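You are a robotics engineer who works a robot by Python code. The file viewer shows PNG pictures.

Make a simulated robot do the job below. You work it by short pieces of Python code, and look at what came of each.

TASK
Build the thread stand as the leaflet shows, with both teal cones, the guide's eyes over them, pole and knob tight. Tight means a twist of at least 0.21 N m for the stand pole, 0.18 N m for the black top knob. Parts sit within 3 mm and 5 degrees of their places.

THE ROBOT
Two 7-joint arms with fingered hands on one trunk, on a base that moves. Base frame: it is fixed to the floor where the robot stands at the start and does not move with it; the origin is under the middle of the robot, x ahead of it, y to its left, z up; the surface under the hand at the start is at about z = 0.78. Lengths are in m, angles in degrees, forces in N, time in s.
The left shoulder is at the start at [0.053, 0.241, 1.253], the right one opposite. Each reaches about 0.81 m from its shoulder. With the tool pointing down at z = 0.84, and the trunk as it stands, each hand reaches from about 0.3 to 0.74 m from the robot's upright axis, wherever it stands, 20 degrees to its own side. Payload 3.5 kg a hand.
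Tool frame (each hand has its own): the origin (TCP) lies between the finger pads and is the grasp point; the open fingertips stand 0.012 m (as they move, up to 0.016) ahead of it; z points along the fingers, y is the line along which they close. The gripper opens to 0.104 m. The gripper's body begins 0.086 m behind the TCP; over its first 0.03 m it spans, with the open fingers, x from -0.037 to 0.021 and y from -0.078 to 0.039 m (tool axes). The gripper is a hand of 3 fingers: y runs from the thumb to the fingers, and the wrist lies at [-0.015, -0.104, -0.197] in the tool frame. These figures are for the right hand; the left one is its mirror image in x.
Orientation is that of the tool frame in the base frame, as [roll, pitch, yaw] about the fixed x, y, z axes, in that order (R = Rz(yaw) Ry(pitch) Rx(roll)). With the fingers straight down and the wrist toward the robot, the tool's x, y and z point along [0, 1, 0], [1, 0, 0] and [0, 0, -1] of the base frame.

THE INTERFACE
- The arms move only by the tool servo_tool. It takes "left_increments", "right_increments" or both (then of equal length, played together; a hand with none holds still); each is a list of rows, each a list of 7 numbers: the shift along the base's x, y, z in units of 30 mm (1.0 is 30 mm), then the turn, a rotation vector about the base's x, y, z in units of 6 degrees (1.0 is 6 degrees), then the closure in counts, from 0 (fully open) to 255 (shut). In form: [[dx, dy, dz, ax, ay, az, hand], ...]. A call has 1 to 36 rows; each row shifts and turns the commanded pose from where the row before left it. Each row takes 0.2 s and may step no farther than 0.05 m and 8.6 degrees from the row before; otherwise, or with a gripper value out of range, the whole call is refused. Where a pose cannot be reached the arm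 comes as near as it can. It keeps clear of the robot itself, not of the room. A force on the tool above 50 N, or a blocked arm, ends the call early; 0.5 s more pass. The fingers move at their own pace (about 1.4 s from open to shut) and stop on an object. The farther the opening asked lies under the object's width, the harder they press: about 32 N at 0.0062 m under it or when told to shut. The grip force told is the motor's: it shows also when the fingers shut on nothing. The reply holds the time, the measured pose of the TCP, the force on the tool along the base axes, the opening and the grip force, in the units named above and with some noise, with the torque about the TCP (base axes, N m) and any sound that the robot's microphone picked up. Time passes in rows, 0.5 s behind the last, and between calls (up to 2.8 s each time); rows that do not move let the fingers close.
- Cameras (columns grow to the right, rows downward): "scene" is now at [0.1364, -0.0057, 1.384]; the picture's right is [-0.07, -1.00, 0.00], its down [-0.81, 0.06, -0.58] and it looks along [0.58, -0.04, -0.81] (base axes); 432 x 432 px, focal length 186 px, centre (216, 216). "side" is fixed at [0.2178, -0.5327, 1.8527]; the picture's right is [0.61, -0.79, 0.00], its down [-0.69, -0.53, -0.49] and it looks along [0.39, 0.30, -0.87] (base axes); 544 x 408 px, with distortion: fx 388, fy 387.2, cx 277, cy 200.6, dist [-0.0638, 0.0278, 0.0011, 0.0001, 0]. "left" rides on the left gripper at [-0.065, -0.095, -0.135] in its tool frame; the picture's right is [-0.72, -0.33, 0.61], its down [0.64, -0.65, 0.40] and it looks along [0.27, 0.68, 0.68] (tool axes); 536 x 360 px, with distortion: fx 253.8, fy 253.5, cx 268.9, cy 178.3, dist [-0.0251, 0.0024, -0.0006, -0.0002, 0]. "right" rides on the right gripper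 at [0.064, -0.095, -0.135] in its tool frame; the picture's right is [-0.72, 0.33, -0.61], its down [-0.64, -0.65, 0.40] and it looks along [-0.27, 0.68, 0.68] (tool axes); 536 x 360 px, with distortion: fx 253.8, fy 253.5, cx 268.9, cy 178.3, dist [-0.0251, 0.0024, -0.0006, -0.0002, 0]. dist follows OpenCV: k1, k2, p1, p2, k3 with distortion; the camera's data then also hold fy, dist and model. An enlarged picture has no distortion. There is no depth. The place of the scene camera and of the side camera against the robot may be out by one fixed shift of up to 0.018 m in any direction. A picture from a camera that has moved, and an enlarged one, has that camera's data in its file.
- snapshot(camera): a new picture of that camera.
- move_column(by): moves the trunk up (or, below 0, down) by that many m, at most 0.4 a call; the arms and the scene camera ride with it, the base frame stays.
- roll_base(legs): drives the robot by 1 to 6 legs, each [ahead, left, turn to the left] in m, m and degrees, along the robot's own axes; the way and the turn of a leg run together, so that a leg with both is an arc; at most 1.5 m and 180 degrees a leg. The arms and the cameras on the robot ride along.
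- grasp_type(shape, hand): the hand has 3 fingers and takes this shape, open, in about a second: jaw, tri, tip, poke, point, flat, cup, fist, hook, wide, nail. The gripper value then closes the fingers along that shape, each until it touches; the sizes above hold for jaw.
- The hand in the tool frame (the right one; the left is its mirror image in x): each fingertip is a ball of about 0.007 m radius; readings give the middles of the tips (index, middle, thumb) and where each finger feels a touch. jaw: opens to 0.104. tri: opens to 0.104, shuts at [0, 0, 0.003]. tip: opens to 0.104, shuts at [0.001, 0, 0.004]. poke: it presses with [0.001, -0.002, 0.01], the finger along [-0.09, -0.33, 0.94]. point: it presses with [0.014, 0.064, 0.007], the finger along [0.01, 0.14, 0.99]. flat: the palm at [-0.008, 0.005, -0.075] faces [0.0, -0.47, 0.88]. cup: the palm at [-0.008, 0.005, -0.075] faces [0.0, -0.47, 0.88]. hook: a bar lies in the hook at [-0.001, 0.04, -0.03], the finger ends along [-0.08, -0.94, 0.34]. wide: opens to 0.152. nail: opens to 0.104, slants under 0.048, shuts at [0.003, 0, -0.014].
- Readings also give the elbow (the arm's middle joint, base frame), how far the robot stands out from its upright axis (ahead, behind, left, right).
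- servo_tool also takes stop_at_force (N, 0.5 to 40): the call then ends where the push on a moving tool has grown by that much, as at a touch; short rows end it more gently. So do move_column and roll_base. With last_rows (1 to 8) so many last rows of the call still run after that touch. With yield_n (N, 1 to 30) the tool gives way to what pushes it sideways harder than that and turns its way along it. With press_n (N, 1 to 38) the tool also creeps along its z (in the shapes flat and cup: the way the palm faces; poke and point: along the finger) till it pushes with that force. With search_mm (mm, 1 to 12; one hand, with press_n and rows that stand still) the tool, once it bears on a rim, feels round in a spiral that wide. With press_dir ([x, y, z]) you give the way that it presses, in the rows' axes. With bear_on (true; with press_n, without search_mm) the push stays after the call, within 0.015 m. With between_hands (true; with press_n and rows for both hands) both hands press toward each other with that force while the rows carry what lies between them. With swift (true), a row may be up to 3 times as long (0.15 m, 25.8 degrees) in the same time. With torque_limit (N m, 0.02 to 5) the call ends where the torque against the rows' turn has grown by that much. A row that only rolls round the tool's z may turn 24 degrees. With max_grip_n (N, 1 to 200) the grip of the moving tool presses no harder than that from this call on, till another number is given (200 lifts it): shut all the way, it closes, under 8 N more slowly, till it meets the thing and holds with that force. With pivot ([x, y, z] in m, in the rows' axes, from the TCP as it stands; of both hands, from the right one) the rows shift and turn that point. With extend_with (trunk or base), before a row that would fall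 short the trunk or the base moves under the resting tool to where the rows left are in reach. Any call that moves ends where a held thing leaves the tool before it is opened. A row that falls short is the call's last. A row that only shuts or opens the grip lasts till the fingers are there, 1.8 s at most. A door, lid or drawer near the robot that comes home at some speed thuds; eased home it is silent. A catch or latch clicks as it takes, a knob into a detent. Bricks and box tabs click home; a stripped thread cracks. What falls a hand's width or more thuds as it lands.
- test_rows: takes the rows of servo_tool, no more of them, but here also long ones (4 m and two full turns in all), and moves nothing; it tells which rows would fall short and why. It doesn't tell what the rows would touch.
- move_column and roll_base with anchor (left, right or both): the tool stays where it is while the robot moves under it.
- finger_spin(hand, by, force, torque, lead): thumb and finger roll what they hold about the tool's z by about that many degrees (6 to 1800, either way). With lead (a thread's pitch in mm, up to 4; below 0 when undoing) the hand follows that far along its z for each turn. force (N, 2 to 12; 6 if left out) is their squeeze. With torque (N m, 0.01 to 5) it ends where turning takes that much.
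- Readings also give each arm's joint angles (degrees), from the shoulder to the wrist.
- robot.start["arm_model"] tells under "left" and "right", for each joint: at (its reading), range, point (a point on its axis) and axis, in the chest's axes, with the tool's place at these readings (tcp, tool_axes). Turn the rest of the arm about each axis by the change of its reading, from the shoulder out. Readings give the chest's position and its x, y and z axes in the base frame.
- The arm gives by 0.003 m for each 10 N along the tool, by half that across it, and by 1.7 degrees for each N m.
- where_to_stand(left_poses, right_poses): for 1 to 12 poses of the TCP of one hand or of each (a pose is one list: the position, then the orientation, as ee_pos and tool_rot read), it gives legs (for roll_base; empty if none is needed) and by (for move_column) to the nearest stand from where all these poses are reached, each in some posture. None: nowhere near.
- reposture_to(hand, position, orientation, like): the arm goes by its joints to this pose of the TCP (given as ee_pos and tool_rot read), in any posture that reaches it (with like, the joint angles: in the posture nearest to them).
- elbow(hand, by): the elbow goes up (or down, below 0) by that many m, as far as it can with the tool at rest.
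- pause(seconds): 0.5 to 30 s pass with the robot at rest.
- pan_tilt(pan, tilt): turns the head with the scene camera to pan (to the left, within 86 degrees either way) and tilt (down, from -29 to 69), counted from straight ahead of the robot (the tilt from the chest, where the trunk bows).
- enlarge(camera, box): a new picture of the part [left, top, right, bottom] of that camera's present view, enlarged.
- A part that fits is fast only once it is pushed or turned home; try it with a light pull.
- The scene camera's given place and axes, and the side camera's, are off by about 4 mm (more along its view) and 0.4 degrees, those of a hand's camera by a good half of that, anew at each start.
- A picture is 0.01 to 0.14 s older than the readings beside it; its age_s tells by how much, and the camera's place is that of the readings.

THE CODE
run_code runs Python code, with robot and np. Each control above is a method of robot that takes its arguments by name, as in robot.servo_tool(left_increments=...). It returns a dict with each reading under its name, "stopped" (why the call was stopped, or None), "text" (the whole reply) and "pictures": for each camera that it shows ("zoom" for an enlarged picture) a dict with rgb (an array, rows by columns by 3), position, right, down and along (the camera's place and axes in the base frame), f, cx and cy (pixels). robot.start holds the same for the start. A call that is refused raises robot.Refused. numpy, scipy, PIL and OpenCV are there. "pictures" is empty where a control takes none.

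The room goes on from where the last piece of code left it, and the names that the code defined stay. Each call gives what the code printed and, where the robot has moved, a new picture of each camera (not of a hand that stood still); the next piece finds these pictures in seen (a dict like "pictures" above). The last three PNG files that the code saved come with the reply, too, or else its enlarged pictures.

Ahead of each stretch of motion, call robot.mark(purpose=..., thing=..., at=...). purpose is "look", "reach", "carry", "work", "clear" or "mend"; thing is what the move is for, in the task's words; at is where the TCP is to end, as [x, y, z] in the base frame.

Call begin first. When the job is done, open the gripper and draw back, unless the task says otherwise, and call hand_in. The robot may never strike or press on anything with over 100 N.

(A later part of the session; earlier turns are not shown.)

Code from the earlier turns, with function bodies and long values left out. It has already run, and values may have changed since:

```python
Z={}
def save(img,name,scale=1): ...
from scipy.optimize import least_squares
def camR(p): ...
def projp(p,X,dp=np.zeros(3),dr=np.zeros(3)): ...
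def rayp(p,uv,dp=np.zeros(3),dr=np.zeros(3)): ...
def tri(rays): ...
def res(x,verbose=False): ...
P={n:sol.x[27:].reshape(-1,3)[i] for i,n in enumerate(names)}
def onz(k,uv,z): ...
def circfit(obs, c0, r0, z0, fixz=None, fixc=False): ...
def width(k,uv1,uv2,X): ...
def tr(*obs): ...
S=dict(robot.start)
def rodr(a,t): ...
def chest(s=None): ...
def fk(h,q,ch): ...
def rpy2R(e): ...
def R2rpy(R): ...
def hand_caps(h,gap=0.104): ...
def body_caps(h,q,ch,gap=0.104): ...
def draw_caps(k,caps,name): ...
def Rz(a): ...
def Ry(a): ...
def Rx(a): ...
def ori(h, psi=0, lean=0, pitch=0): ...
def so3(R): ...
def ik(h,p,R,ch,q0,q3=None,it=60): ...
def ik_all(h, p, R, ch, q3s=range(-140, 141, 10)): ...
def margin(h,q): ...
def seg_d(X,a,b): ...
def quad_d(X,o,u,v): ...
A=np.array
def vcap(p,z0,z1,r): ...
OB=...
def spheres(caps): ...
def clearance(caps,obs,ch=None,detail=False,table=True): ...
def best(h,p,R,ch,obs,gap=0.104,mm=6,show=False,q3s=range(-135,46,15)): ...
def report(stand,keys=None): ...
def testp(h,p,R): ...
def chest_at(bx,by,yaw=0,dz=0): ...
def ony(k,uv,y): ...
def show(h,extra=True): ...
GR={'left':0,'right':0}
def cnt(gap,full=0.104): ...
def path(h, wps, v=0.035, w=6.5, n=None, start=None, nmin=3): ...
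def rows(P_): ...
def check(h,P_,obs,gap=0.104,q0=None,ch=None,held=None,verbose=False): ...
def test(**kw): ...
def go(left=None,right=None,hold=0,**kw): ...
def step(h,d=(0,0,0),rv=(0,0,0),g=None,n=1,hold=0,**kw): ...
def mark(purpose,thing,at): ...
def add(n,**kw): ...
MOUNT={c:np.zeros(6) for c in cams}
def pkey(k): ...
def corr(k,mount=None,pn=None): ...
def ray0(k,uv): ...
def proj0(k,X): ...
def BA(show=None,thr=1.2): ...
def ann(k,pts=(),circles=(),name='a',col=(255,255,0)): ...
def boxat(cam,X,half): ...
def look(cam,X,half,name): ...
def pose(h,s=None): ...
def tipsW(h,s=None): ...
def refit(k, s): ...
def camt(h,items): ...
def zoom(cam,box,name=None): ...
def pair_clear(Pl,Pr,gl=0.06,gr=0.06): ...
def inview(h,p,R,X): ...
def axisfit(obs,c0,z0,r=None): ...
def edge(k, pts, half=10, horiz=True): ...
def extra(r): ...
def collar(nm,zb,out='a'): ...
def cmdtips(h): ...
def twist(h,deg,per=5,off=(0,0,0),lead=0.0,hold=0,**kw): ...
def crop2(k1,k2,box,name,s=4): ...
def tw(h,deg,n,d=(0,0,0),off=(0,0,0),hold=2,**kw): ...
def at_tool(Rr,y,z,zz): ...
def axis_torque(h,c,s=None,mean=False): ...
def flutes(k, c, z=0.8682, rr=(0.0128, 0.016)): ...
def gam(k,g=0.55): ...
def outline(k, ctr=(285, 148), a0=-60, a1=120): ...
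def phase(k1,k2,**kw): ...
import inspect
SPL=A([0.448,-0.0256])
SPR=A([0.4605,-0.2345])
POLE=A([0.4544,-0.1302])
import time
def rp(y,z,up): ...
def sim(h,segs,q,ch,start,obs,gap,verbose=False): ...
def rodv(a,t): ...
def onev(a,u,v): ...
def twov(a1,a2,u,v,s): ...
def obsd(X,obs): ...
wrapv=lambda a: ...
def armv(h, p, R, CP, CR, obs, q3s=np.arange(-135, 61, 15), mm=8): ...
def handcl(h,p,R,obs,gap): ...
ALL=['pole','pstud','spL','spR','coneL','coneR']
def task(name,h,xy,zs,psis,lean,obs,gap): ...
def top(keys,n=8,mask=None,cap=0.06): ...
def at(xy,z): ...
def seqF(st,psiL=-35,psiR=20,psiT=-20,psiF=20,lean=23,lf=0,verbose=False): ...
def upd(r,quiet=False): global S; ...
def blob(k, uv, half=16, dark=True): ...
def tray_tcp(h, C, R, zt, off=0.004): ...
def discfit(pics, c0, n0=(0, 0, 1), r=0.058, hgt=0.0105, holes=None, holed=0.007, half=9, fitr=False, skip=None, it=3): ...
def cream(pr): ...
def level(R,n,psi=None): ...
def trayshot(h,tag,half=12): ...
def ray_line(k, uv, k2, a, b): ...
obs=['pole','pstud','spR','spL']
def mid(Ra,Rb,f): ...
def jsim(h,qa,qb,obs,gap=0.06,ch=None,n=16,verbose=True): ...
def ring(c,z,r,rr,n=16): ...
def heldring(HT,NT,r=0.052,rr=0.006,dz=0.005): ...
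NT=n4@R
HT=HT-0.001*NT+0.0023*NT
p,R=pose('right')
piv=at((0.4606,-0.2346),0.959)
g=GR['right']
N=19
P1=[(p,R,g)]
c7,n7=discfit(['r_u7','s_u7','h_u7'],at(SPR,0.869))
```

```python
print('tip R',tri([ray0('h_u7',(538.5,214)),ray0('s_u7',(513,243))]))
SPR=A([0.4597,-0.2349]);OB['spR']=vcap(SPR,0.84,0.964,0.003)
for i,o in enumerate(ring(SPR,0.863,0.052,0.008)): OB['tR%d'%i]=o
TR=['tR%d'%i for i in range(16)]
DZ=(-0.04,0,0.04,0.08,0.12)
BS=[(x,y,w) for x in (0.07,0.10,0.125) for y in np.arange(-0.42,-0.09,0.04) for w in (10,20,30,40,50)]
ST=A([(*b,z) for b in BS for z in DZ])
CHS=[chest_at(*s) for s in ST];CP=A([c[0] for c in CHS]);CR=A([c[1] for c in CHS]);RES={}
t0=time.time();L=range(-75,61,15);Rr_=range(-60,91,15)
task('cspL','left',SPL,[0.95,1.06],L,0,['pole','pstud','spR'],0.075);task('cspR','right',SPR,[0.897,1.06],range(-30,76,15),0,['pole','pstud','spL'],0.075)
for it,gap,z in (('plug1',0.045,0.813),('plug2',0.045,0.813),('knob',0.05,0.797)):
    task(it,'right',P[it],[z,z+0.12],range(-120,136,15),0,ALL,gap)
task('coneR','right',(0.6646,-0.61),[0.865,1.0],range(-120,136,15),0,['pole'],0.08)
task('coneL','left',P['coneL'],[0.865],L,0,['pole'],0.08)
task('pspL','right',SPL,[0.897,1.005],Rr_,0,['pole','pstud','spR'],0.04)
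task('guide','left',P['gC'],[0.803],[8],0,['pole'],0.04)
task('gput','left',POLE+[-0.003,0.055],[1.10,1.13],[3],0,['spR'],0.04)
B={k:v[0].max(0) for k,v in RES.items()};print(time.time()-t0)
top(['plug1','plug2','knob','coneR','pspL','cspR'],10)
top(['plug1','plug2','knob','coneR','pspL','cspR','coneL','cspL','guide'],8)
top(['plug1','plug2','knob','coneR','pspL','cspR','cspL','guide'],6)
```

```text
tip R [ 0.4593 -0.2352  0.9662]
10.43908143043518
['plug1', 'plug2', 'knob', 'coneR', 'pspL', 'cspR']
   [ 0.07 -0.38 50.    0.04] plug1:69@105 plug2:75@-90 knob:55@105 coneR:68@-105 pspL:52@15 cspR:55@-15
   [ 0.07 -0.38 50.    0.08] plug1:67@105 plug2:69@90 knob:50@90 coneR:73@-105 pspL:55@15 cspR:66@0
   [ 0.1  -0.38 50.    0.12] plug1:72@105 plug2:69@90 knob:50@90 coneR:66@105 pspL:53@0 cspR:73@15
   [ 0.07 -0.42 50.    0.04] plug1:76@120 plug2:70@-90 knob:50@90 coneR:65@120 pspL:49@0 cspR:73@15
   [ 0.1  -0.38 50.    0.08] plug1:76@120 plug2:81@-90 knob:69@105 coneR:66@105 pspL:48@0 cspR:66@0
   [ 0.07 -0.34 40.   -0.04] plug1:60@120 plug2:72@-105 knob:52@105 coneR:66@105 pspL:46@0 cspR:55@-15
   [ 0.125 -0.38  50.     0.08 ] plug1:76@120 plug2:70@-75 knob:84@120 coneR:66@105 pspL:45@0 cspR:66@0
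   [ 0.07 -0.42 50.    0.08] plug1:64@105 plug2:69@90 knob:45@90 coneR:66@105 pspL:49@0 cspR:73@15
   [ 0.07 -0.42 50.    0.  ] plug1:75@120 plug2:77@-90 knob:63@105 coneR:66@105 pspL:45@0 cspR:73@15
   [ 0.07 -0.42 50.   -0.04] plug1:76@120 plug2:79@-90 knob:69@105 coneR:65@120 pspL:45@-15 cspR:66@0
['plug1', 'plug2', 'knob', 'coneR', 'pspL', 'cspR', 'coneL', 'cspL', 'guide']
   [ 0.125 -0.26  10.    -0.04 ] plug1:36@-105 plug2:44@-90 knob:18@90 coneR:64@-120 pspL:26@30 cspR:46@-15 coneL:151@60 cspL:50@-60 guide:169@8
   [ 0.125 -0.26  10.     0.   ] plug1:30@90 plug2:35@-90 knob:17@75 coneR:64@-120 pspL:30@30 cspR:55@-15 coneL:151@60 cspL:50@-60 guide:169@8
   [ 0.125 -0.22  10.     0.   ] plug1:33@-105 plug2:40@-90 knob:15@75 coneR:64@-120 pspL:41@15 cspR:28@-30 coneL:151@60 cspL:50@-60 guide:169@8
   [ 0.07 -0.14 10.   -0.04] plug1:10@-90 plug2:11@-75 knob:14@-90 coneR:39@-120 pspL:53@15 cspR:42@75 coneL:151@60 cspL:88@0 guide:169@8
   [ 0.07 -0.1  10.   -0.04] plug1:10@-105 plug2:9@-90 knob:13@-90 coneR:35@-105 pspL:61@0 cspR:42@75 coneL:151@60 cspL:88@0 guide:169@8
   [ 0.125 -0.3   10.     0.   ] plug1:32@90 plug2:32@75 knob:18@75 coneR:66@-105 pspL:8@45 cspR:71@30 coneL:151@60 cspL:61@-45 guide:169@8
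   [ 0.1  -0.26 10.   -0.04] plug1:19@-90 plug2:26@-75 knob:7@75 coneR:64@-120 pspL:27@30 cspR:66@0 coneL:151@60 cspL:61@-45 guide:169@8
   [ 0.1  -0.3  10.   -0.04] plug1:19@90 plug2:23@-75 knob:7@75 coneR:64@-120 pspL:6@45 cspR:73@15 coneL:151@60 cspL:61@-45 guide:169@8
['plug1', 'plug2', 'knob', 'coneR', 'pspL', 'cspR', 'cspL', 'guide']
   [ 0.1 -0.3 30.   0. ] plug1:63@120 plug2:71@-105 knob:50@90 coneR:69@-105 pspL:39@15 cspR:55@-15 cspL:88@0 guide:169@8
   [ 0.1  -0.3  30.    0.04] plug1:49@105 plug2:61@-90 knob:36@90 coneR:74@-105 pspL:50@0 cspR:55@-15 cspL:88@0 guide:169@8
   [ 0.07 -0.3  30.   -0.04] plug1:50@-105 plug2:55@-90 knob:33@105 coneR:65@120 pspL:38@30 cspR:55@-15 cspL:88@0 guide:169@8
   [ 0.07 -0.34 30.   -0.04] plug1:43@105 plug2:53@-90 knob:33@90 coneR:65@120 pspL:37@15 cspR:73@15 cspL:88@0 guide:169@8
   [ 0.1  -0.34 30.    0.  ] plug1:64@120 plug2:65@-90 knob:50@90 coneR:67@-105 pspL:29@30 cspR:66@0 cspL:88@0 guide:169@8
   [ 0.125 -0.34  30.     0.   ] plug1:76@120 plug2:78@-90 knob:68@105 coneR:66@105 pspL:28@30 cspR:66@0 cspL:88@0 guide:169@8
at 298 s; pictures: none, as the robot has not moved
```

```python
p,R=pose('right');RP=ori('right',13,0)
Pr=path('right',[(p+[0,0,0.05],R,10),(p+[0.001,0.001,0.105],mid(R,RP,0.2),30),(A([0.49,-0.228,1.05]),mid(R,RP,0.6),70),(A([0.585,-0.205,1.135]),RP,80)],v=0.03)
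qr=check('right',Pr,obs+TR,gap=0.145,verbose=True);test(right=Pr)
def leg(a,b):
    th=b[2]-a[2];d=Rz(-a[2]-th/2)[:2,:2]@(A(b[:2])-A(a[:2]));s=np.sinc(np.radians(th/2)/np.pi);return [float(d[0]/s),float(d[1]/s),float(th)]
def along(a,lg,f):
    th=lg[2]*f;d=Rz(a[2]+th/2)[:2,:2]@A(lg[:2])*f*np.sinc(np.radians(th/2)/np.pi);return (a[0]+d[0],a[1]+d[1],a[2]+th)
def ride(h,q,a,b,obs,gap=0.1,dz=0,held=None):
    lg=leg(a,b);w=[]
    for f in np.linspace(0,1,11):
        ch=chest_at(*along(a,lg,f),dz);caps=body_caps(h,q,ch,gap);pp,RR,_,_=fk(h,q,ch)
        if held: caps=caps+[('held',RR@A(x)+pp,RR@A(y)+pp,r) for x,y,r in held]
        w.append((clearance(caps,obs,ch),round(f,1)))
    print(h,'ride',np.round(lg,3),min(w),'ends',pp.round(3),'psi',np.degrees(np.arctan2(RR[1,1],RR[0,1])).round())
B0=tuple(S['robot x, y, heading']);B1=(0.10,-0.02,-15);B2=(0.115,-0.285,32)
ride('right',qr,B0,B1,obs);ride('right',qr,B1,B2,obs)
# left: anchored drive, felt, cone
pl,Rl=pose('left');ql=A(S['left_joint angles'])
for f in np.linspace(0,1,8): ch1=chest_at(*along(B0,leg(B0,B1),f),0);ql,ok=ik('left',pl,Rl,ch1,ql)
F=lambda s:ori('left',s,0);fL=P['feltL']
segs=[('feltL',[(at(fL,0.86),F(-20),0),(at(fL,0.80),None,0)],None),
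 ('carry',[(at(fL,0.85),None,0),(at((0.66,0.01),0.95),None,0),(at((0.54,-0.01),0.992),F(-5),0),(at(SPL,0.985),F(5),0)],None),
 ('put spL',[(at(SPL,0.893),None,0)],None),('put spL up',[(at(SPL,0.99),None,0)],None),
 ('cone',[(at((0.55,0.1),1.0),None,0),(at(P['coneL'],0.94),F(10),0),(at(P['coneL'],0.87),F(10),0)],None),('lift',[(at((0.66,0.2),1.07),None,0)],None)]
ql2,cur=sim('left',segs,ql,ch1,(pl,Rl),obs,0.1)
ride('left',ql2,B1,B2,obs,held=[([0,0,0],[0,0,0.06],0.033)])
```

```text
0 [ 0.458 -0.243  0.886] True (0.014, 'leafF', 'backM') [ 68.  69. -99. 113.  24. -24.  89.] [ 0.17  -0.513  1.188]
1 [ 0.458 -0.243  0.908] True (0.02, 'leafF', 'backM') [  73.   71. -100.  116.   29.  -26.   86.] [ 0.166 -0.517  1.2  ]
2 [ 0.458 -0.243  0.936] True (0.029, 'leafF', 'mid1') [  79.   73. -102.  119.   36.  -29.   81.] [ 0.162 -0.521  1.213]
3 [ 0.458 -0.243  0.965] True (0.037, 'leafF', 'mid1') [  85.   74. -102.  122.   44.  -34.   74.] [ 0.161 -0.523  1.226]
4 [ 0.46  -0.241  0.992] True (0.046, 'leafF', 'mid1') [  90.   74. -102.  124.   50.  -40.   69.] [ 0.164 -0.522  1.236]
5 [ 0.47  -0.236  1.018] True (0.056, 'leafB', 'mid1') [  95.   71. -100.  124.   56.  -47.   65.] [ 0.179 -0.517  1.246]
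6 [ 0.485 -0.23   1.043] True (0.072, 'leafB', 'mid1') [ 99.  67. -99. 121.  61. -52.  61.] [ 0.198 -0.507  1.257]
7 [ 0.501 -0.225  1.064] True (0.085, 'pole', 'th1') [102.  63. -98. 118.  65. -56.  57.] [ 0.215 -0.496  1.268]
8 [ 0.518 -0.219  1.085] True (0.084, 'pole', 'th2') [105.  59. -97. 113.  69. -59.  54.] [ 0.232 -0.484  1.279]
9 [ 0.539 -0.214  1.104] True (0.081, 'pole', 'th2') [107.  54. -96. 108.  72. -61.  49.] [ 0.249 -0.469  1.289]
10 [ 0.562 -0.209  1.121] True (0.085, 'pole', 'th2') [108.  49. -96. 101.  75. -63.  45.] [ 0.266 -0.451  1.299]
11 [ 0.579 -0.206  1.132] True (0.092, 'pole', 'th2') [109.  46. -95.  95.  77. -64.  41.] [ 0.278 -0.437  1.306]
12 [ 0.585 -0.205  1.135] True (0.096, 'pole', 'th2') [109.  44. -95.  93.  78. -64.  40.] [ 0.281 -0.432  1.307]
rows 13 min clearance ((0.014, 'leafF', 'backM'), 0, True) ik fails [] end q [109.  44. -95.  93.  78. -64.  40.] elbow [ 0.281 -0.432  1.307]
every row is in reach
right ride [  0.096  -0.006 -14.9  ] ((0.078, 'leafB', 'th2'), np.float64(0.7)) ends [ 0.608 -0.367  1.136] psi -2.0
right ride [-0.025 -0.272 47.   ] ((0.078, 'leafB', 'th2'), np.float64(0.0)) ends [ 0.715 -0.15   1.136] psi 45.0
feltL n 9 clear ((0.016, 'wall', 'mid1'), 5) fails 0 margin 34 maxq6 -31 jump 13 q [ 68.  17. -87.  36.  61. -31.  28.] elb [0.48 0.19 1.12]
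carry n 15 clear ((0.016, 'wall', 'mid1'), 0) fails 0 margin 0 maxq6 -33 jump 13 q [  85.   21.  -98.  137.   47. -115.  131.] elb [0.51 0.21 1.19]
put spL n 5 clear ((0.046, 'self', 'wrist'), 0) fails 0 margin 1 maxq6 -106 jump 5 q [  77.   21. -111.  129.   32. -106.  132.] elb [0.49 0.21 1.15]
put spL up n 5 clear ((0.044, 'self', 'wrist'), 4) fails 0 margin 0 maxq6 -107 jump 5 q [  86.   21.  -98.  137.   48. -115.  131.] elb [0.51 0.21 1.2 ]
cone n 15 clear ((0.038, 'spL', 'th2'), 1) fails 0 margin 1 maxq6 -50 jump 8 q [  80.   66. -107.   98.   35.  -50.   86.] elb [0.41 0.42 1.21]
lift n 8 clear ((0.113, 'wall', 'idx1'), 0) fails 0 margin 25 maxq6 -52 jump 5 q [103.  70. -96. 119.  57. -80.  77.] elb [0.4  0.43 1.27]
left ride [-0.025 -0.272 47.   ] ((0.145, 'wall', 'idx1'), np.float64(0.0)) ends [0.336 0.275 1.07 ] psi 57.0
at 298 s; pictures: scene, side
```

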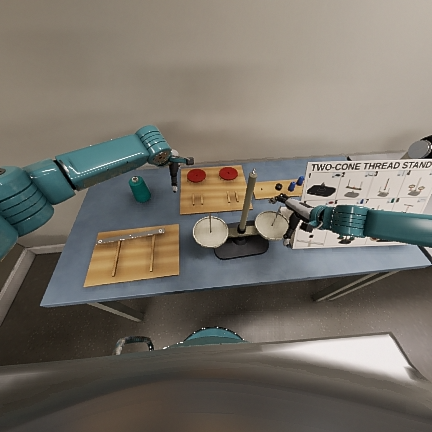

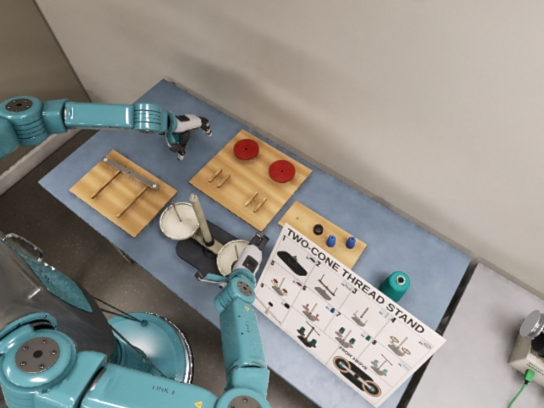

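```python
def evalL(B1,pp,ps,dz=0):
    ql=A(S['left_joint angles'])
    for f in np.linspace(0,1,5): ch1=chest_at(*along(B0,leg(B0,B1),f),dz*f);ql,ok=ik('left',pl,Rl,ch1,ql)
    P_=path('left',[(at(fL,0.86),F(pp),0),(at(fL,0.80),None,0),(at((0.66,0.01),0.95),None,0),(at((0.54,-0.01),0.992),F((pp+ps)/2),0),(at(SPL,0.985),F(ps),0)],start=(pl,Rl),v=0.05)
    Q=[]
    for a,b,g in P_[1:]:
        ql,ok=ik('left',a,b,ch1,ql);Q.append(ql)
        if not ok: return None
    Q=A(Q);qq,_=ik('left',at(fL,0.80),F(pp),ch1,Q[Q[:,3].argmin()])
    return round(qq[3]),round(Q[:,3].max()),round(Q[:,5].min()),clearance(body_caps('left',ql,ch1,0.1),['pole'],ch1,table=False)[:2]
for B1,dz in [((0.10,0.03,-15),0),((0.09,0.0,-15),0),((0.12,0.02,-10),0),((0.07,0.0,-22),0),((0.06,0.05,-28),0),((0.10,0.06,-20),0),((0.08,-0.02,-15),-0.03),((0.115,-0.0,-15),0.03)]:
    print(B1,dz,[(ps,evalL(B1,-10,ps,dz)) for ps in(-50,-30,-10,10)])
```

```text
(0.1, 0.03, -15) 0 [(-50, (16, 136, -81, (0.04, 'pole'))), (-30, (16, 136, -96, (0.06, 'pole'))), (-10, (16, 132, -112, (0.056, 'self'))), (10, (16, 125, -115, (0.06, 'self')))]
(0.09, 0.0, -15) 0 [(-50, (19, 139, -77, (0.04, 'pole'))), (-30, (19, 140, -93, (0.06, 'pole'))), (-10, (19, 136, -110, (0.058, 'self'))), (10, (19, 130, -115, (0.062, 'self')))]
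(0.12, 0.02, -10) 0 [(-50, (19, 136, -81, (0.04, 'pole'))), (-30, (19, 136, -96, (0.045, 'self'))), (-10, (19, 132, -112, (0.037, 'self'))), (10, (19, 126, -115, (0.038, 'self')))]
(0.07, 0.0, -22) 0 [(-50, (33, 142, -77, (0.04, 'pole'))), (-30, (33, 143, -93, (0.06, 'pole'))), (-10, (33, 140, -110, (0.066, 'self'))), (10, (33, 134, -115, (0.068, 'pole')))]
(0.06, 0.05, -28) 0 [(-50, (32, 139, -80, (0.04, 'pole'))), (-30, (32, 139, -96, (0.06, 'pole'))), (-10, (32, 135, -112, (0.069, 'pole'))), (10, (32, 128, -115, (0.068, 'pole')))]
(0.1, 0.06, -20) 0 [(-50, (32, 136, -84, (0.04, 'pole'))), (-30, (31, 135, -99, (0.06, 'pole'))), (-10, (31, 130, -115, (0.061, 'self'))), (10, (31, 123, -115, (0.068, 'pole')))]
(0.08, -0.02, -15) -0.03 [(-50, (39, 143, -79, (0.04, 'pole'))), (-30, (39, 144, -94, (0.06, 'pole'))), (-10, (39, 141, -111, (0.053, 'self'))), (10, (39, 135, -115, (0.057, 'self')))]
(0.115, -0.0, -15) 0.03 [(-50, (22, 139, -78, (0.04, 'pole'))), (-30, (22, 140, -94, (0.052, 'self'))), (-10, (22, 136, -111, (0.043, 'self'))), (10, (22, 130, -115, (0.048, 'self')))]
at 298 s; pictures: none, as the robot has not moved
```

```python
B1=(0.095,0.06,-21)
ride('right',qr,B0,B1,obs);ride('right',qr,B1,B2,obs)
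mark('clear','right tray',Pr[-1][0])
r=go(right=Pr)
lg=leg(tuple(S['robot x, y, heading']),B1);print(lg)
mark('reach','left felt',at(P['feltL'],0.80))
r=upd(robot.roll_base(legs=[lg],anchor='left'));print(r['text'])
```

```text
right ride [  0.077   0.077 -20.9  ] ((0.085, 'leafB', 'th2'), np.float64(0.8)) ends [ 0.564 -0.338  1.136] psi -8.0
right ride [-0.014 -0.358 53.   ] ((0.078, 'leafB', 'th2'), np.float64(0.2)) ends [ 0.715 -0.15   1.136] psi 45.0
right p [0.5855, -0.2019, 1.1328] rot [-180.0, 0.1, 102.8] F [0.5, 1.1, 0.6] T [0.01, 0.04, 0.01] gap 0.1044 grip 0.2
   q [108.5, 43.9, -94.0, 92.7, 76.8, -65.4, 40.2] elbow [0.282, -0.4299, 1.3038] tips [[0.0058, 0.059, 0.0027], [-0.0106, 0.0586, 0.0036], [0.0, -0.06, 0.0025]] chest [0.0329, -0.0005, 1.2541] t 301.3
  * right joints allow a turn about the tool's z of : [120.0, -90.0]
[0.07714703896525141, 0.07676226052791593, -20.9]
t: 304.8
left_ee_pos: [0.6437, 0.0908, 0.9302]
left_tool_rot: [-179.8, -0.3, 90.3]
left_contact_force: [-0.7, 0.0, 0.1]
left_ft_torque: [-0.04, 0.0, -0.01]
left_finger_gap: 0.1049
left_grasp_force: 0.1
left_shape: wide
left_fingertips: [[-0.0062, 0.0591, 0.0027], [0.0112, 0.0597, 0.0028], [0.0005, -0.0602, 0.0003]]
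left_joint angles: [73.5, 46.2, -86.8, 111.1, 34.2, -82.9, 90.6]
left_elbow: [0.4926, 0.3801, 1.1674]
right_ee_pos: [0.5682, -0.3326, 1.1337]
right_tool_rot: [-179.9, 0.1, 82.4]
right_contact_force: [-0.2, 0.1, -0.5]
right_ft_torque: [0.0, 0.02, 0.0]
right_finger_gap: 0.1044
right_grasp_force: 0.0
right_shape: wide
right_fingertips: [[0.0058, 0.059, 0.0027], [-0.0106, 0.0586, 0.0036], [0.0, -0.06, 0.0025]]
right_joint angles: [108.5, 44.0, -94.0, 92.9, 76.7, -65.4, 40.3]
right_elbow: [0.2068, -0.4415, 1.3042]
trunk travel left (down, up): [-0.347, 0.407]
robot x, y, heading: [0.0895, 0.0626, -20.5]
stands out: [0.665, 0.24, 0.501, 0.497]
chest position: [0.1202, 0.0482, 1.2521]
chest axes: [[0.9334, -0.3467, -0.0927], [0.3482, 0.9374, 0.0003], [0.0868, -0.0325, 0.9957]]
head pan, tilt: [-3.9, 54.4]
at 305 s; pictures: scene, right, left, side
```

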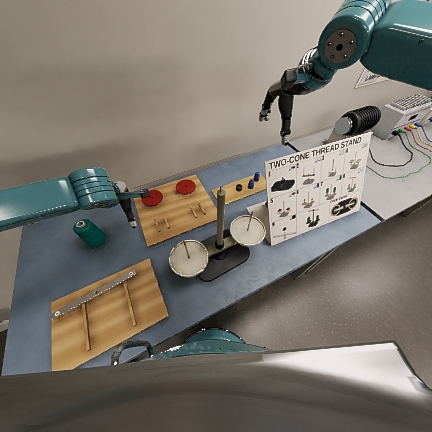

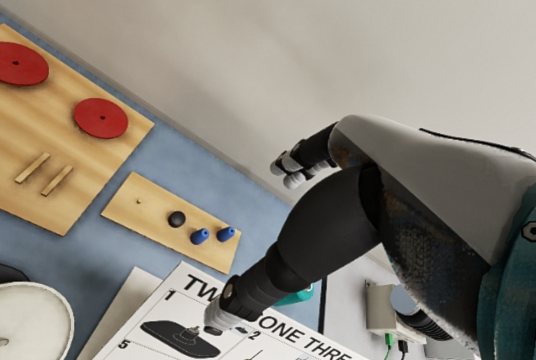

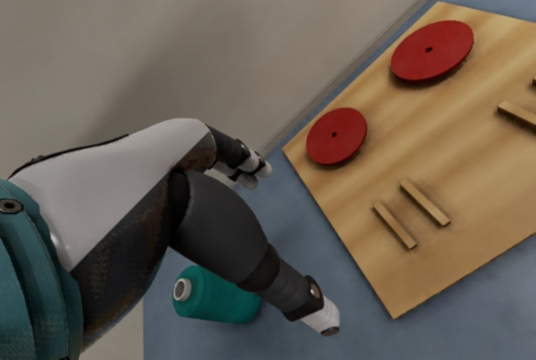

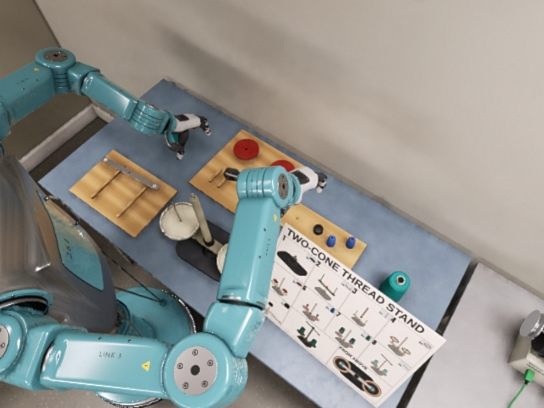

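```python
KN=[P[k] for k in('feltL','feltR','b1NL','b1FL','b1FR','b1NR','plug1','plug2','knob','b3NL','b3FL','coneL')]+[at(SPL,0.966),at(SPR,0.966),at(POLE,1.1145)]
look('left',P['feltL']+[-0.04,-0.03,0],0.16,'l_f1');ann('l_f1',KN,name='a')
look('scene',A([0.6,-0.1,0.88]),0.26,'h_f1');ann('h_f1',KN,name='b')
look('right',P['knob']+[0,-0.02,0],0.12,'r_f1');ann('r_f1',KN,name='c')
```

```text
at 305 s; pictures: a.png, b.png, c.png
```

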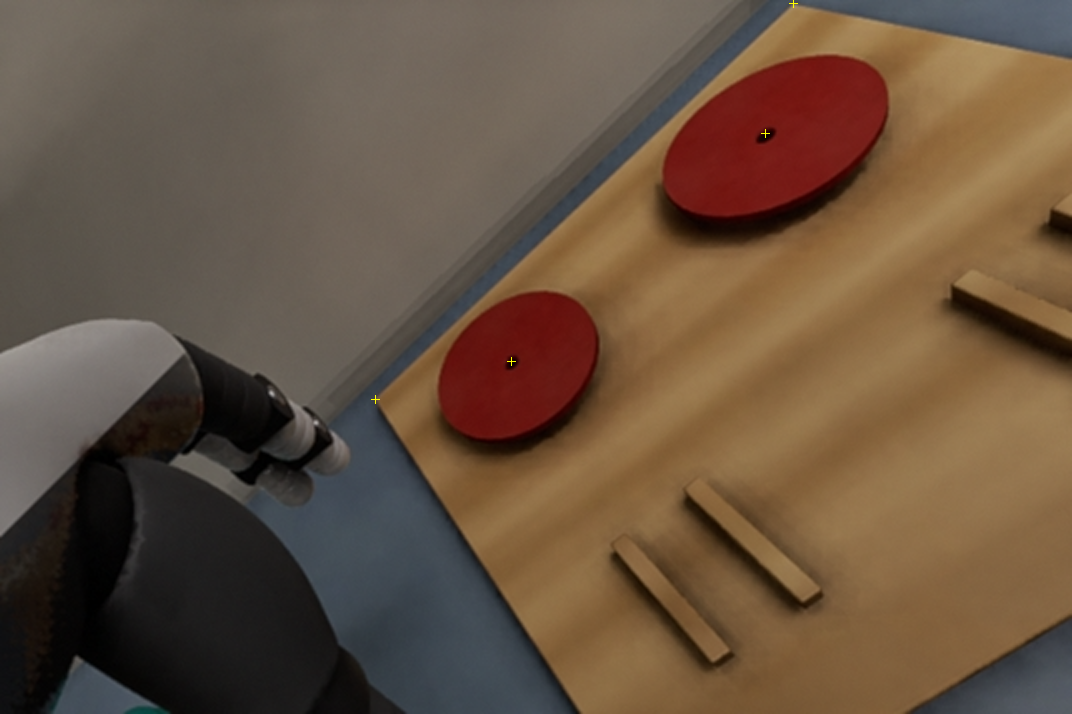

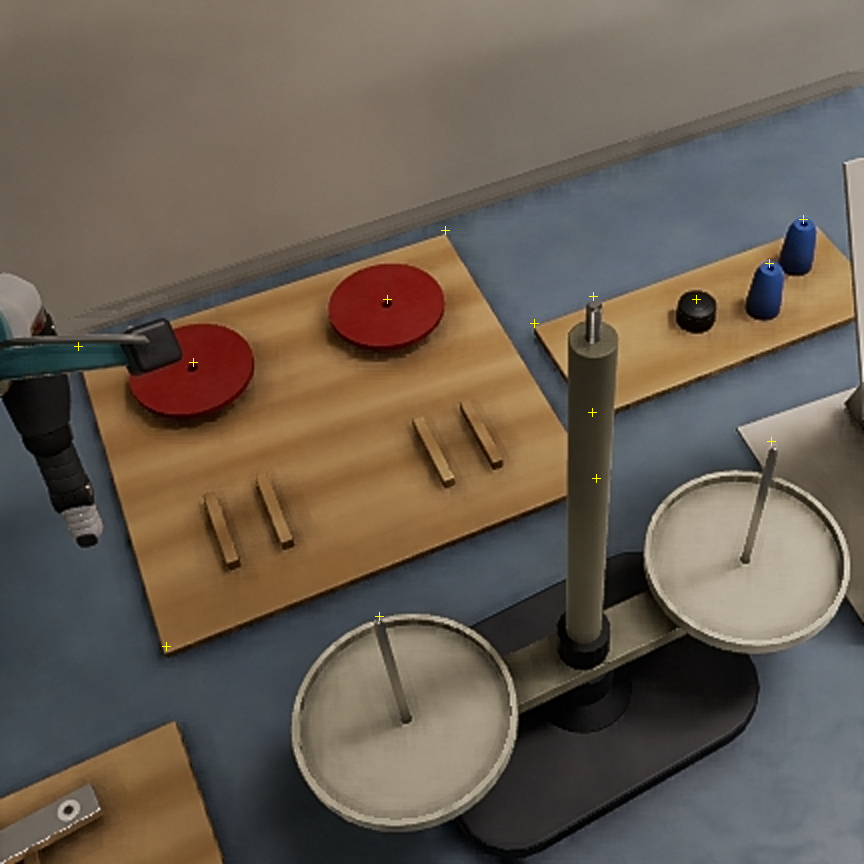

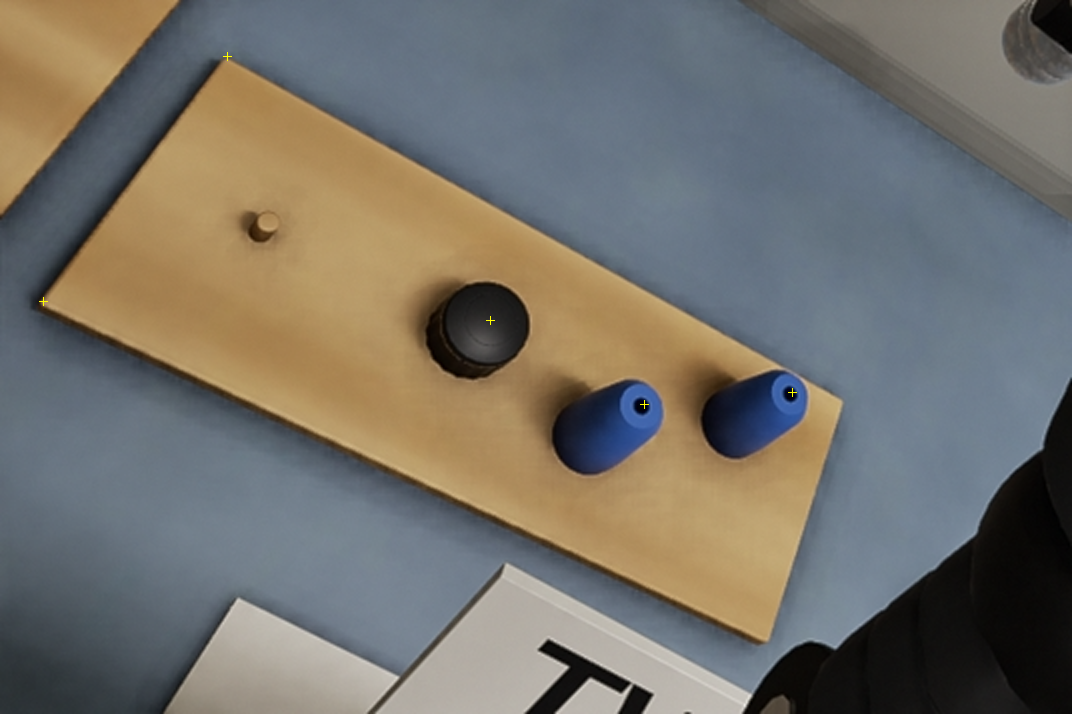

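```python
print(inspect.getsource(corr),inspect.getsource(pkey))
M0=MOUNT['scene'].copy();RH0=camR(Z['h_u7']);SH=A([-0.0025,-0.012,0.0024])
def recal(obs,verbose=True):
    k0=obs[0][0];Rn=camR(Z[k0]);m0=M0.copy();m0[:3]=Rn.T@SH+M0[:3]-RH0.T@SH
    def f(m):
        MOUNT['scene']=m;return np.r_[np.concatenate([(proj0(k,A(X))-A(uv))/1.2 for k,X,uv in obs]),(m[:3]-m0[:3])/0.002,(m[3:]-m0[3:])/np.radians(0.15)]
    print('prior res',np.abs(f(m0)[:-6]*1.2).mean().round(2))
    s=least_squares(f,m0,x_scale=0.001,loss='soft_l1');MOUNT['scene']=s.x
    if verbose: print(((s.x-m0)[:3]*1000).round(1),np.degrees((s.x-m0)[3:]).round(2),(s.fun[:-6]*1.2).round(1))
k='h_f1'
recal([(k,P['feltL'],blob(k,(193,366),14)),(k,P['feltR'],blob(k,(387,303),14)),(k,P['b1NL'],(165,651)),(k,P['b1FR'],(445,235)),(k,P['b3FL'],(535,329)),(k,P['plug1'],(770,267)),(k,P['plug2'],(804,222)),(k,at(SPL,0.966),(380,622)),(k,at(SPR,0.966),(772,447)),(k,at(POLE,1.1145),(594,303))])
fL=onz('l_f1',blob('l_f1',(512,362),18),0.803);print(fL,P['feltL'])
RF=ori('left',-15,0);ch1=chest()
Pl=path('left',[(A([0.755,0.04,0.88]),mid(pose('left')[1],RF,0.8),80),(at(P['feltL'],0.822),RF,80)],v=0.03)
q=check('left',Pl,obs+['coneL'],gap=0.104,verbose=True)
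P2=path('left',[(at(P['feltL'],0.802),RF,80)],start=Pl[-1][:2]);check('left',P2,obs,q0=q);test(left=Pl+P2[1:])
```

```text
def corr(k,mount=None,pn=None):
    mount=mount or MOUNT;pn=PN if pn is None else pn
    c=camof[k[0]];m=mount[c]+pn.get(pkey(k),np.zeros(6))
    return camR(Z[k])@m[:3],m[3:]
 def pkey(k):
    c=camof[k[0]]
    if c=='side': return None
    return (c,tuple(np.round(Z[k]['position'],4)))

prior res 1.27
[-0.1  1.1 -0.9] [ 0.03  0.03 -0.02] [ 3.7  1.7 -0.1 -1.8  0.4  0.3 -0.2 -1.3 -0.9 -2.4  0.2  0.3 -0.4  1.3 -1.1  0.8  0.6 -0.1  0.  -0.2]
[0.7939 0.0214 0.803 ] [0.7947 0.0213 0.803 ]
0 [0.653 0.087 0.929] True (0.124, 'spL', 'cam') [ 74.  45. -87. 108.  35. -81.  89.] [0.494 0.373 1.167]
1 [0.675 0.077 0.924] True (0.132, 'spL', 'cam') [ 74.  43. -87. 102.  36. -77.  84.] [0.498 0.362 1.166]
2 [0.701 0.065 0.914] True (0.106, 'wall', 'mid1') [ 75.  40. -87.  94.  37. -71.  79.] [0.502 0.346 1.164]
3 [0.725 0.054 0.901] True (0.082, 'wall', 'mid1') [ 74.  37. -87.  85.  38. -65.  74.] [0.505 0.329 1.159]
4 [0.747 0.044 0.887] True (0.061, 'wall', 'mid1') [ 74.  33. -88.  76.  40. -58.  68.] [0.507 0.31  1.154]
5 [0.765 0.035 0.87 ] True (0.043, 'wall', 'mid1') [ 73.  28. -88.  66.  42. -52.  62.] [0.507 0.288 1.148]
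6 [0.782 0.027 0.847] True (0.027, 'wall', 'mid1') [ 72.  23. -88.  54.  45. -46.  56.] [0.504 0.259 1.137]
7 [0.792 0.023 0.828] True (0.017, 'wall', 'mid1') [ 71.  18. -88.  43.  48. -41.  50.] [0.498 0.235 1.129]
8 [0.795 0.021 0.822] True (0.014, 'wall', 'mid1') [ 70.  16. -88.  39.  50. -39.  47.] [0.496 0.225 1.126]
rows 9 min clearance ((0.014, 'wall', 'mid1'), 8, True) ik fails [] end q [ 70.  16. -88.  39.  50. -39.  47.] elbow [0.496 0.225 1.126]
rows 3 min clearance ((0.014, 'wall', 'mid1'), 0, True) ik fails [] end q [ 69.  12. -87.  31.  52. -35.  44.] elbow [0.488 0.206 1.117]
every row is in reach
at 305 s; pictures: scene, side
```

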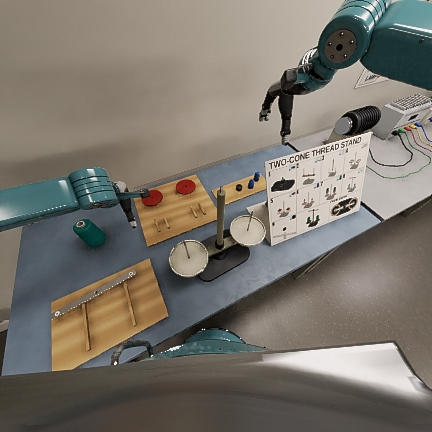

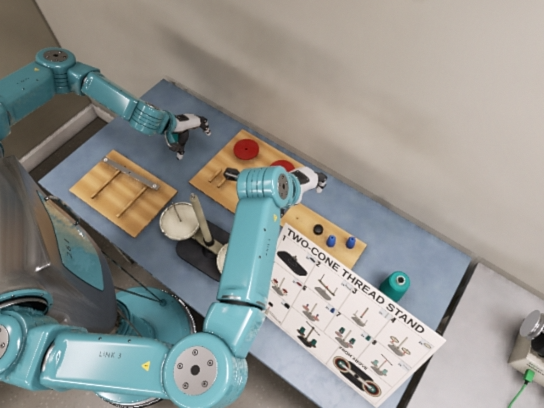

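```python
mark('reach','left felt',at(P['feltL'],0.802))
r=go(left=Pl)
def red(pr):
    return np.clip((pr[:,0]/(pr[:,1]+pr[:,2]+8)-1.1)/0.6,0,1)
FEAT=red
cF=P['feltL'];look('left',cF,0.075,'l_f2');look('side',cF,0.06,'s_f2');look('scene',cF,0.06,'h_f2')
hs={'l_f2':blob('l_f2',proj0('l_f2',cF),36)}
c,n=discfit(['l_f2','s_f2','h_f2'],cF,r=0.04375,hgt=0.005,holes=hs,holed=0.0,fitr=True)
for k,nm in zip(['l_f2','s_f2','h_f2'],'abc'): ann(k,[c]+tipsW('left'),[(c,0.04375,n),(c-0.005*n,0.04375,n)],name=nm)
p,R=pose('left');print(p,(c-p)@R)
```

```text
left p [0.7943, 0.0219, 0.8225] rot [-179.8, 0.2, 75.0] F [-0.3, -0.1, 0.5] T [0.02, 0.02, 0.02] gap 0.1048 grip 0.0
   q [69.7, 16.2, -85.7, 39.1, 48.4, -39.5, 47.0] elbow [0.4933, 0.2275, 1.1263] tips [[-0.0062, 0.0591, 0.0027], [0.0112, 0.0597, 0.0028], [0.0005, -0.0602, 0.0003]] chest [0.1204, 0.0486, 1.2525] t 307.0
  * left joints allow a turn about the tool's z of : [10.0, -30.0]
c [0.7955 0.0223 0.8013] tilt x,y deg [-1.5  0.7] r 0.0435 n {'l_f2': 45, 's_f2': 55, 'h_f2': 57} med res 0.94
[0.7941 0.0223 0.8217] [0.0004 0.0014 0.0203]
at 307 s; pictures: scene, left, side, a.png, b.png, c.png
```

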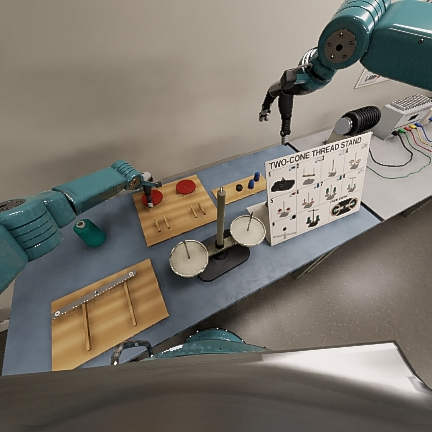

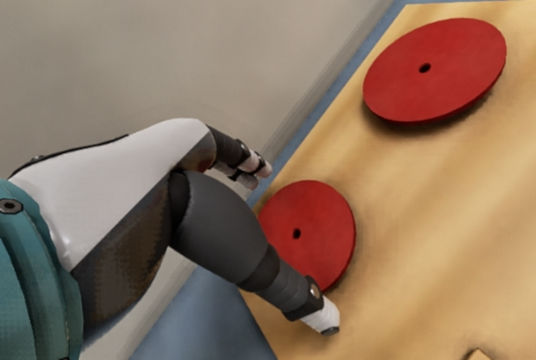

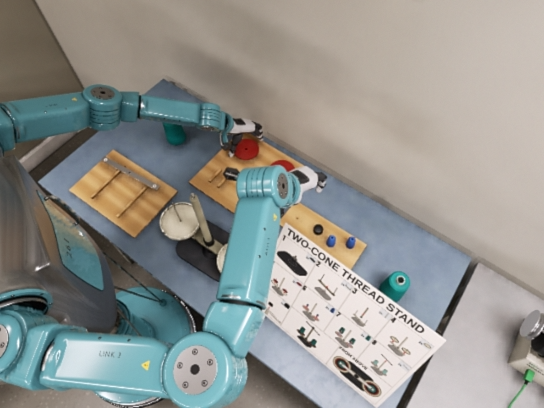

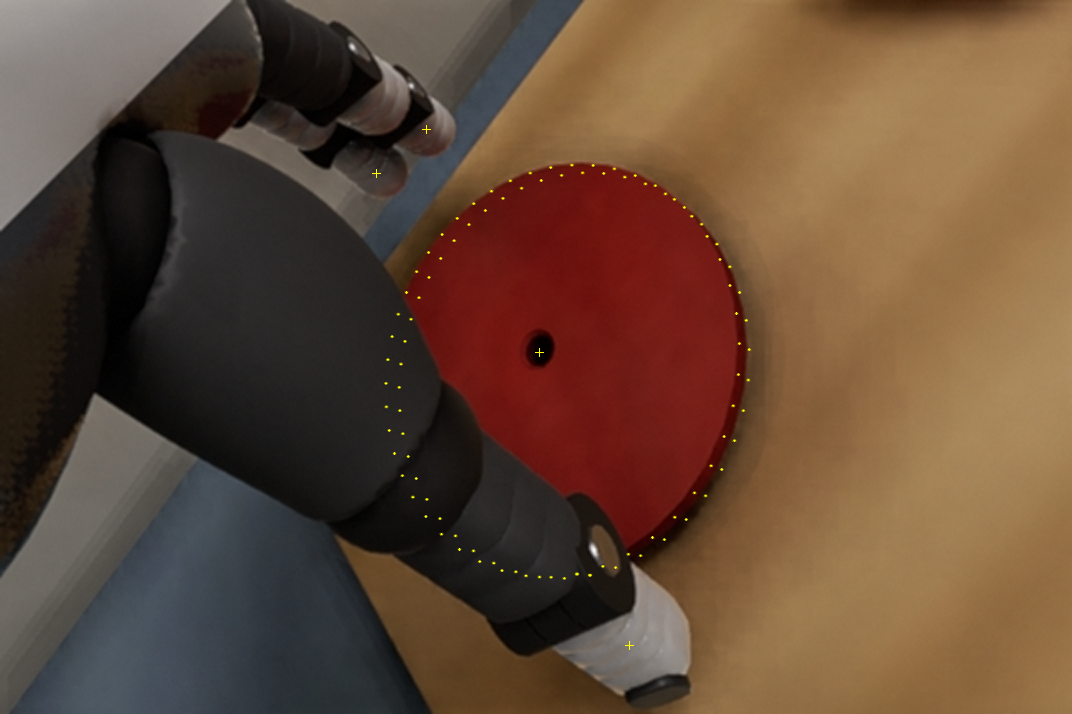

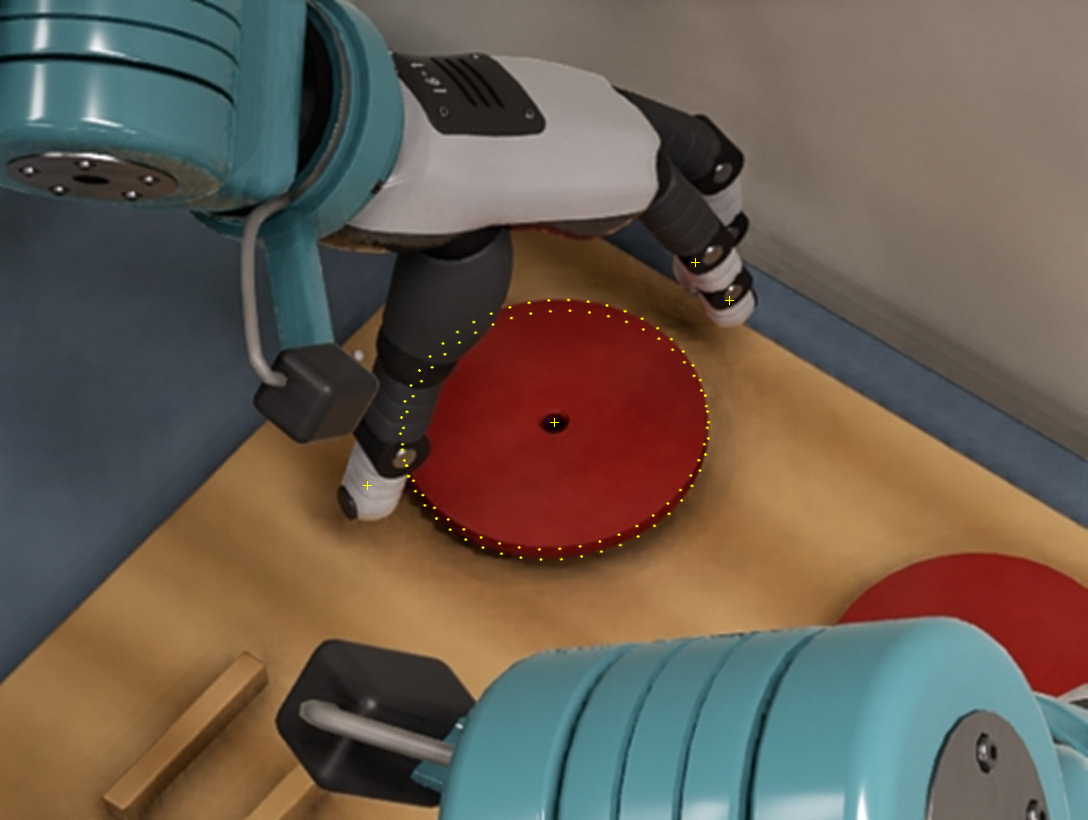

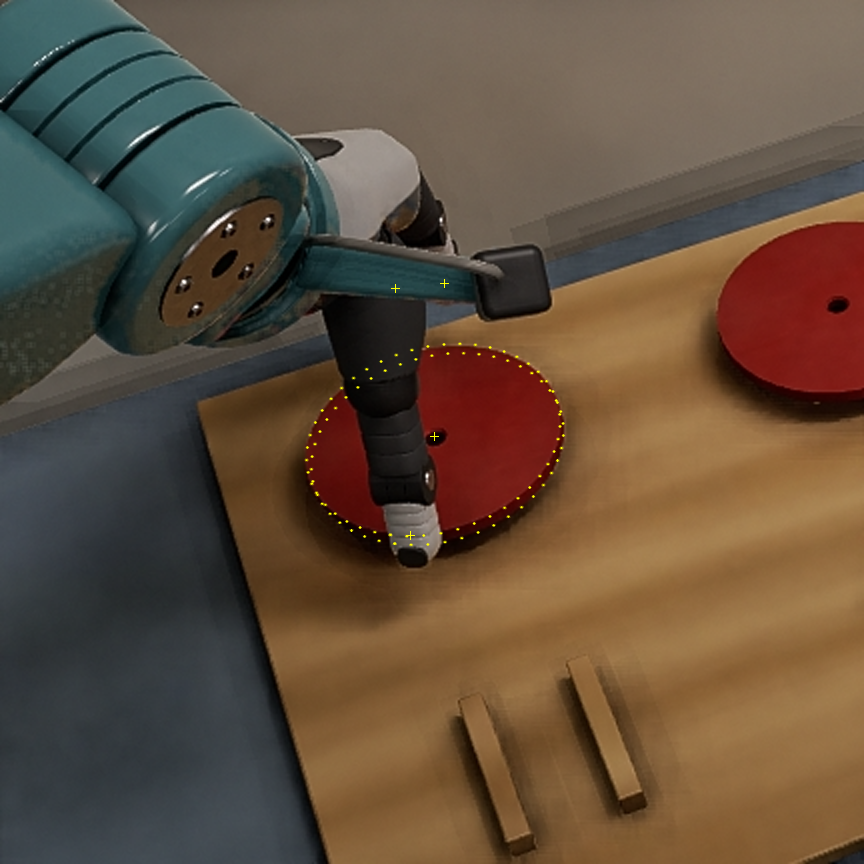

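```python
Pl=path('left',[(A([0.7950,0.0215,0.8012]),RF,85)],n=4)
r=go(left=Pl)
p,R=pose('left');print(p,[t.round(4) for t in tipsW('left')])
```

```text
left p [0.795, 0.021, 0.8] rot [180.0, -0.2, 75.0] F [0.6, 0.3, 0.9] T [0.0, 0.02, 0.0] gap 0.0981 grip 0.0
   q [68.0, 11.5, -84.9, 29.8, 50.1, -35.4, 42.7] elbow [0.487, 0.2042, 1.1164] tips [[-0.0062, 0.0587, 0.0032], [0.0109, 0.0576, 0.0046], [-0.0002, -0.0587, 0.002]] chest [0.1203, 0.0485, 1.2525] t 308.2
  * left joints allow a turn about the tool's z of : [10.0, -20.0]
[0.7943 0.0205 0.8008] [array([ 0.8494, -0.0007,  0.7976]), array([0.8528, 0.0161, 0.7962]), array([0.7375, 0.0355, 0.7988])]
at 308 s; pictures: scene, left, side
```

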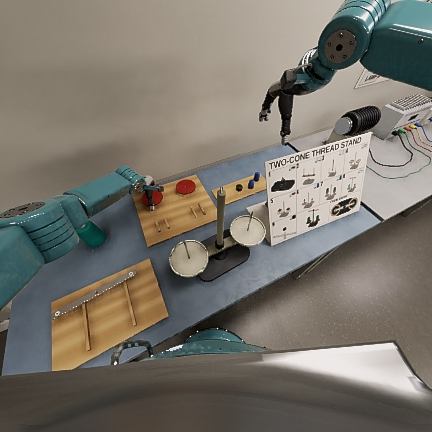

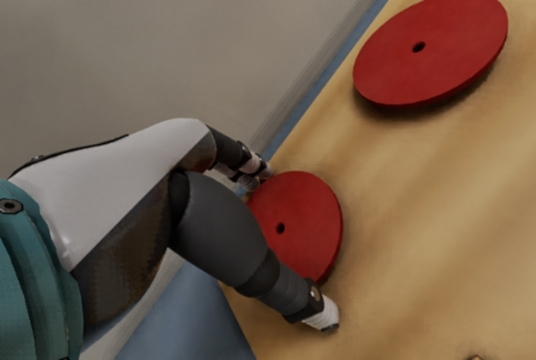

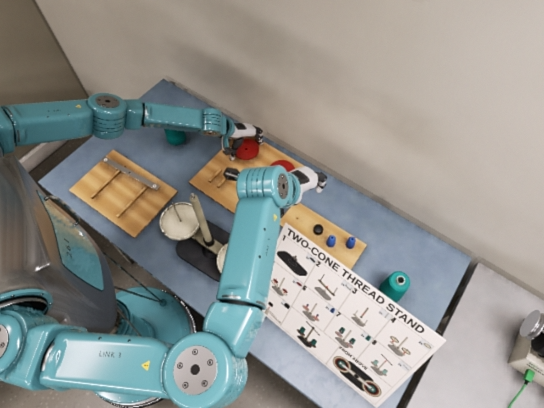

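```python
r=upd(robot.servo_tool(left_increments=[[0.0005/0.03,0.0005/0.03,0.0017/0.03,0,0,0,90],[0,0,0,0,0,0,135]],max_grip_n=7));GR['left']=135
show('left');extra(r);p,R=pose('left');print(p,[t.round(4) for t in tipsW('left')])
ok=S['left_touch'] is not None and all(t is not None for t in S['left_touch']) and 0.078<S['left_finger_gap']<0.092
def feltshot(h,tag,cams=('side','scene')):
    p,R=pose(h);n=R@NT;c=p+R@HT;ks=[h[0]+'_'+tag]+[{'side':'s_','scene':'h_'}[x]+tag for x in cams]
    look(h,c,0.075,ks[0])
    for x,k in zip(cams,ks[1:]): look(x,c,0.06,k)
    hs={ks[0]:blob(ks[0],proj0(ks[0],c),50)}
    c2,n2=discfit(ks,c,n,r=0.0436,hgt=0.005,holes=hs,holed=0.0005,half=12)
    for k,nm in zip(ks,'abc'): ann(k,[c2],[(c2,0.0436,n2)],name=nm)
    print('in tool',((c2-p)@R).round(4),(n2@R).round(3))
    return c2,n2
if ok:
    HT=(A([0.7952,0.022,0.802])-p)@R;NT=R[2].copy()
    mark('carry','left felt',at(SPL,0.893))
    r=go(left=path('left',[(p+[-0.002,0,0.02],None,None)],n=4),hold=1)
    c,n=feltshot('left','f3')
```

```text
left p [0.7958, 0.022, 0.8027] rot [180.0, -0.2, 75.0] F [1.2, 0.0, 0.4] T [-0.02, 0.01, 0.01] gap 0.0843 grip 7.2
   q [68.1, 12.1, -85.0, 30.8, 49.8, -35.8, 43.2] elbow [0.4888, 0.2036, 1.1178] tips [[-0.0052, 0.0526, 0.0043], [0.0112, 0.0497, 0.0037], [-0.0012, -0.0466, 0.0031]] chest [0.1203, 0.0485, 1.2525] t 309.7
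  * left_touch : [[-0.0061, 0.0455, 0.0005], [0.0102, 0.0446, 0.004], [-0.0008, -0.041, 0.0032]]
  * left joints allow a turn about the tool's z of : [10.0, -20.0]
[0.7947 0.0219 0.8025] [array([0.8442, 0.0033, 0.7981]), array([0.8456, 0.0199, 0.7988]), array([0.7494, 0.0328, 0.7994])]
left p [0.7945, 0.022, 0.8226] rot [180.0, -0.3, 75.0] F [-0.2, 0.1, -0.6] T [-0.01, 0.02, 0.02] gap 0.0832 grip 7.3
   q [69.6, 16.1, -85.1, 39.4, 47.3, -40.1, 47.3] elbow [0.4941, 0.226, 1.1276] tips [[-0.0064, 0.0514, 0.0053], [0.0102, 0.0485, 0.0038], [-0.001, -0.0461, 0.0034]] chest [0.1203, 0.0486, 1.2525] t 310.8
  * left_touch : [[-0.0059, 0.0444, 0.0008], [0.0115, 0.044, 0.0033], [0.0, -0.04, 0.0034]]
  * left joints allow a turn about the tool's z of : [10.0, -30.0]
c [0.7965 0.0213 0.8217] tilt x,y deg [-0.1 -2.7] r 0.0436 n {'l_f3': 40, 's_f3': 44, 'h_f3': 52} med res 0.89
in tool [0.0003 0.0024 0.0011] [-0.042  0.012 -0.999]
at 311 s; pictures: scene, left, side, a.png, b.png, c.png
```

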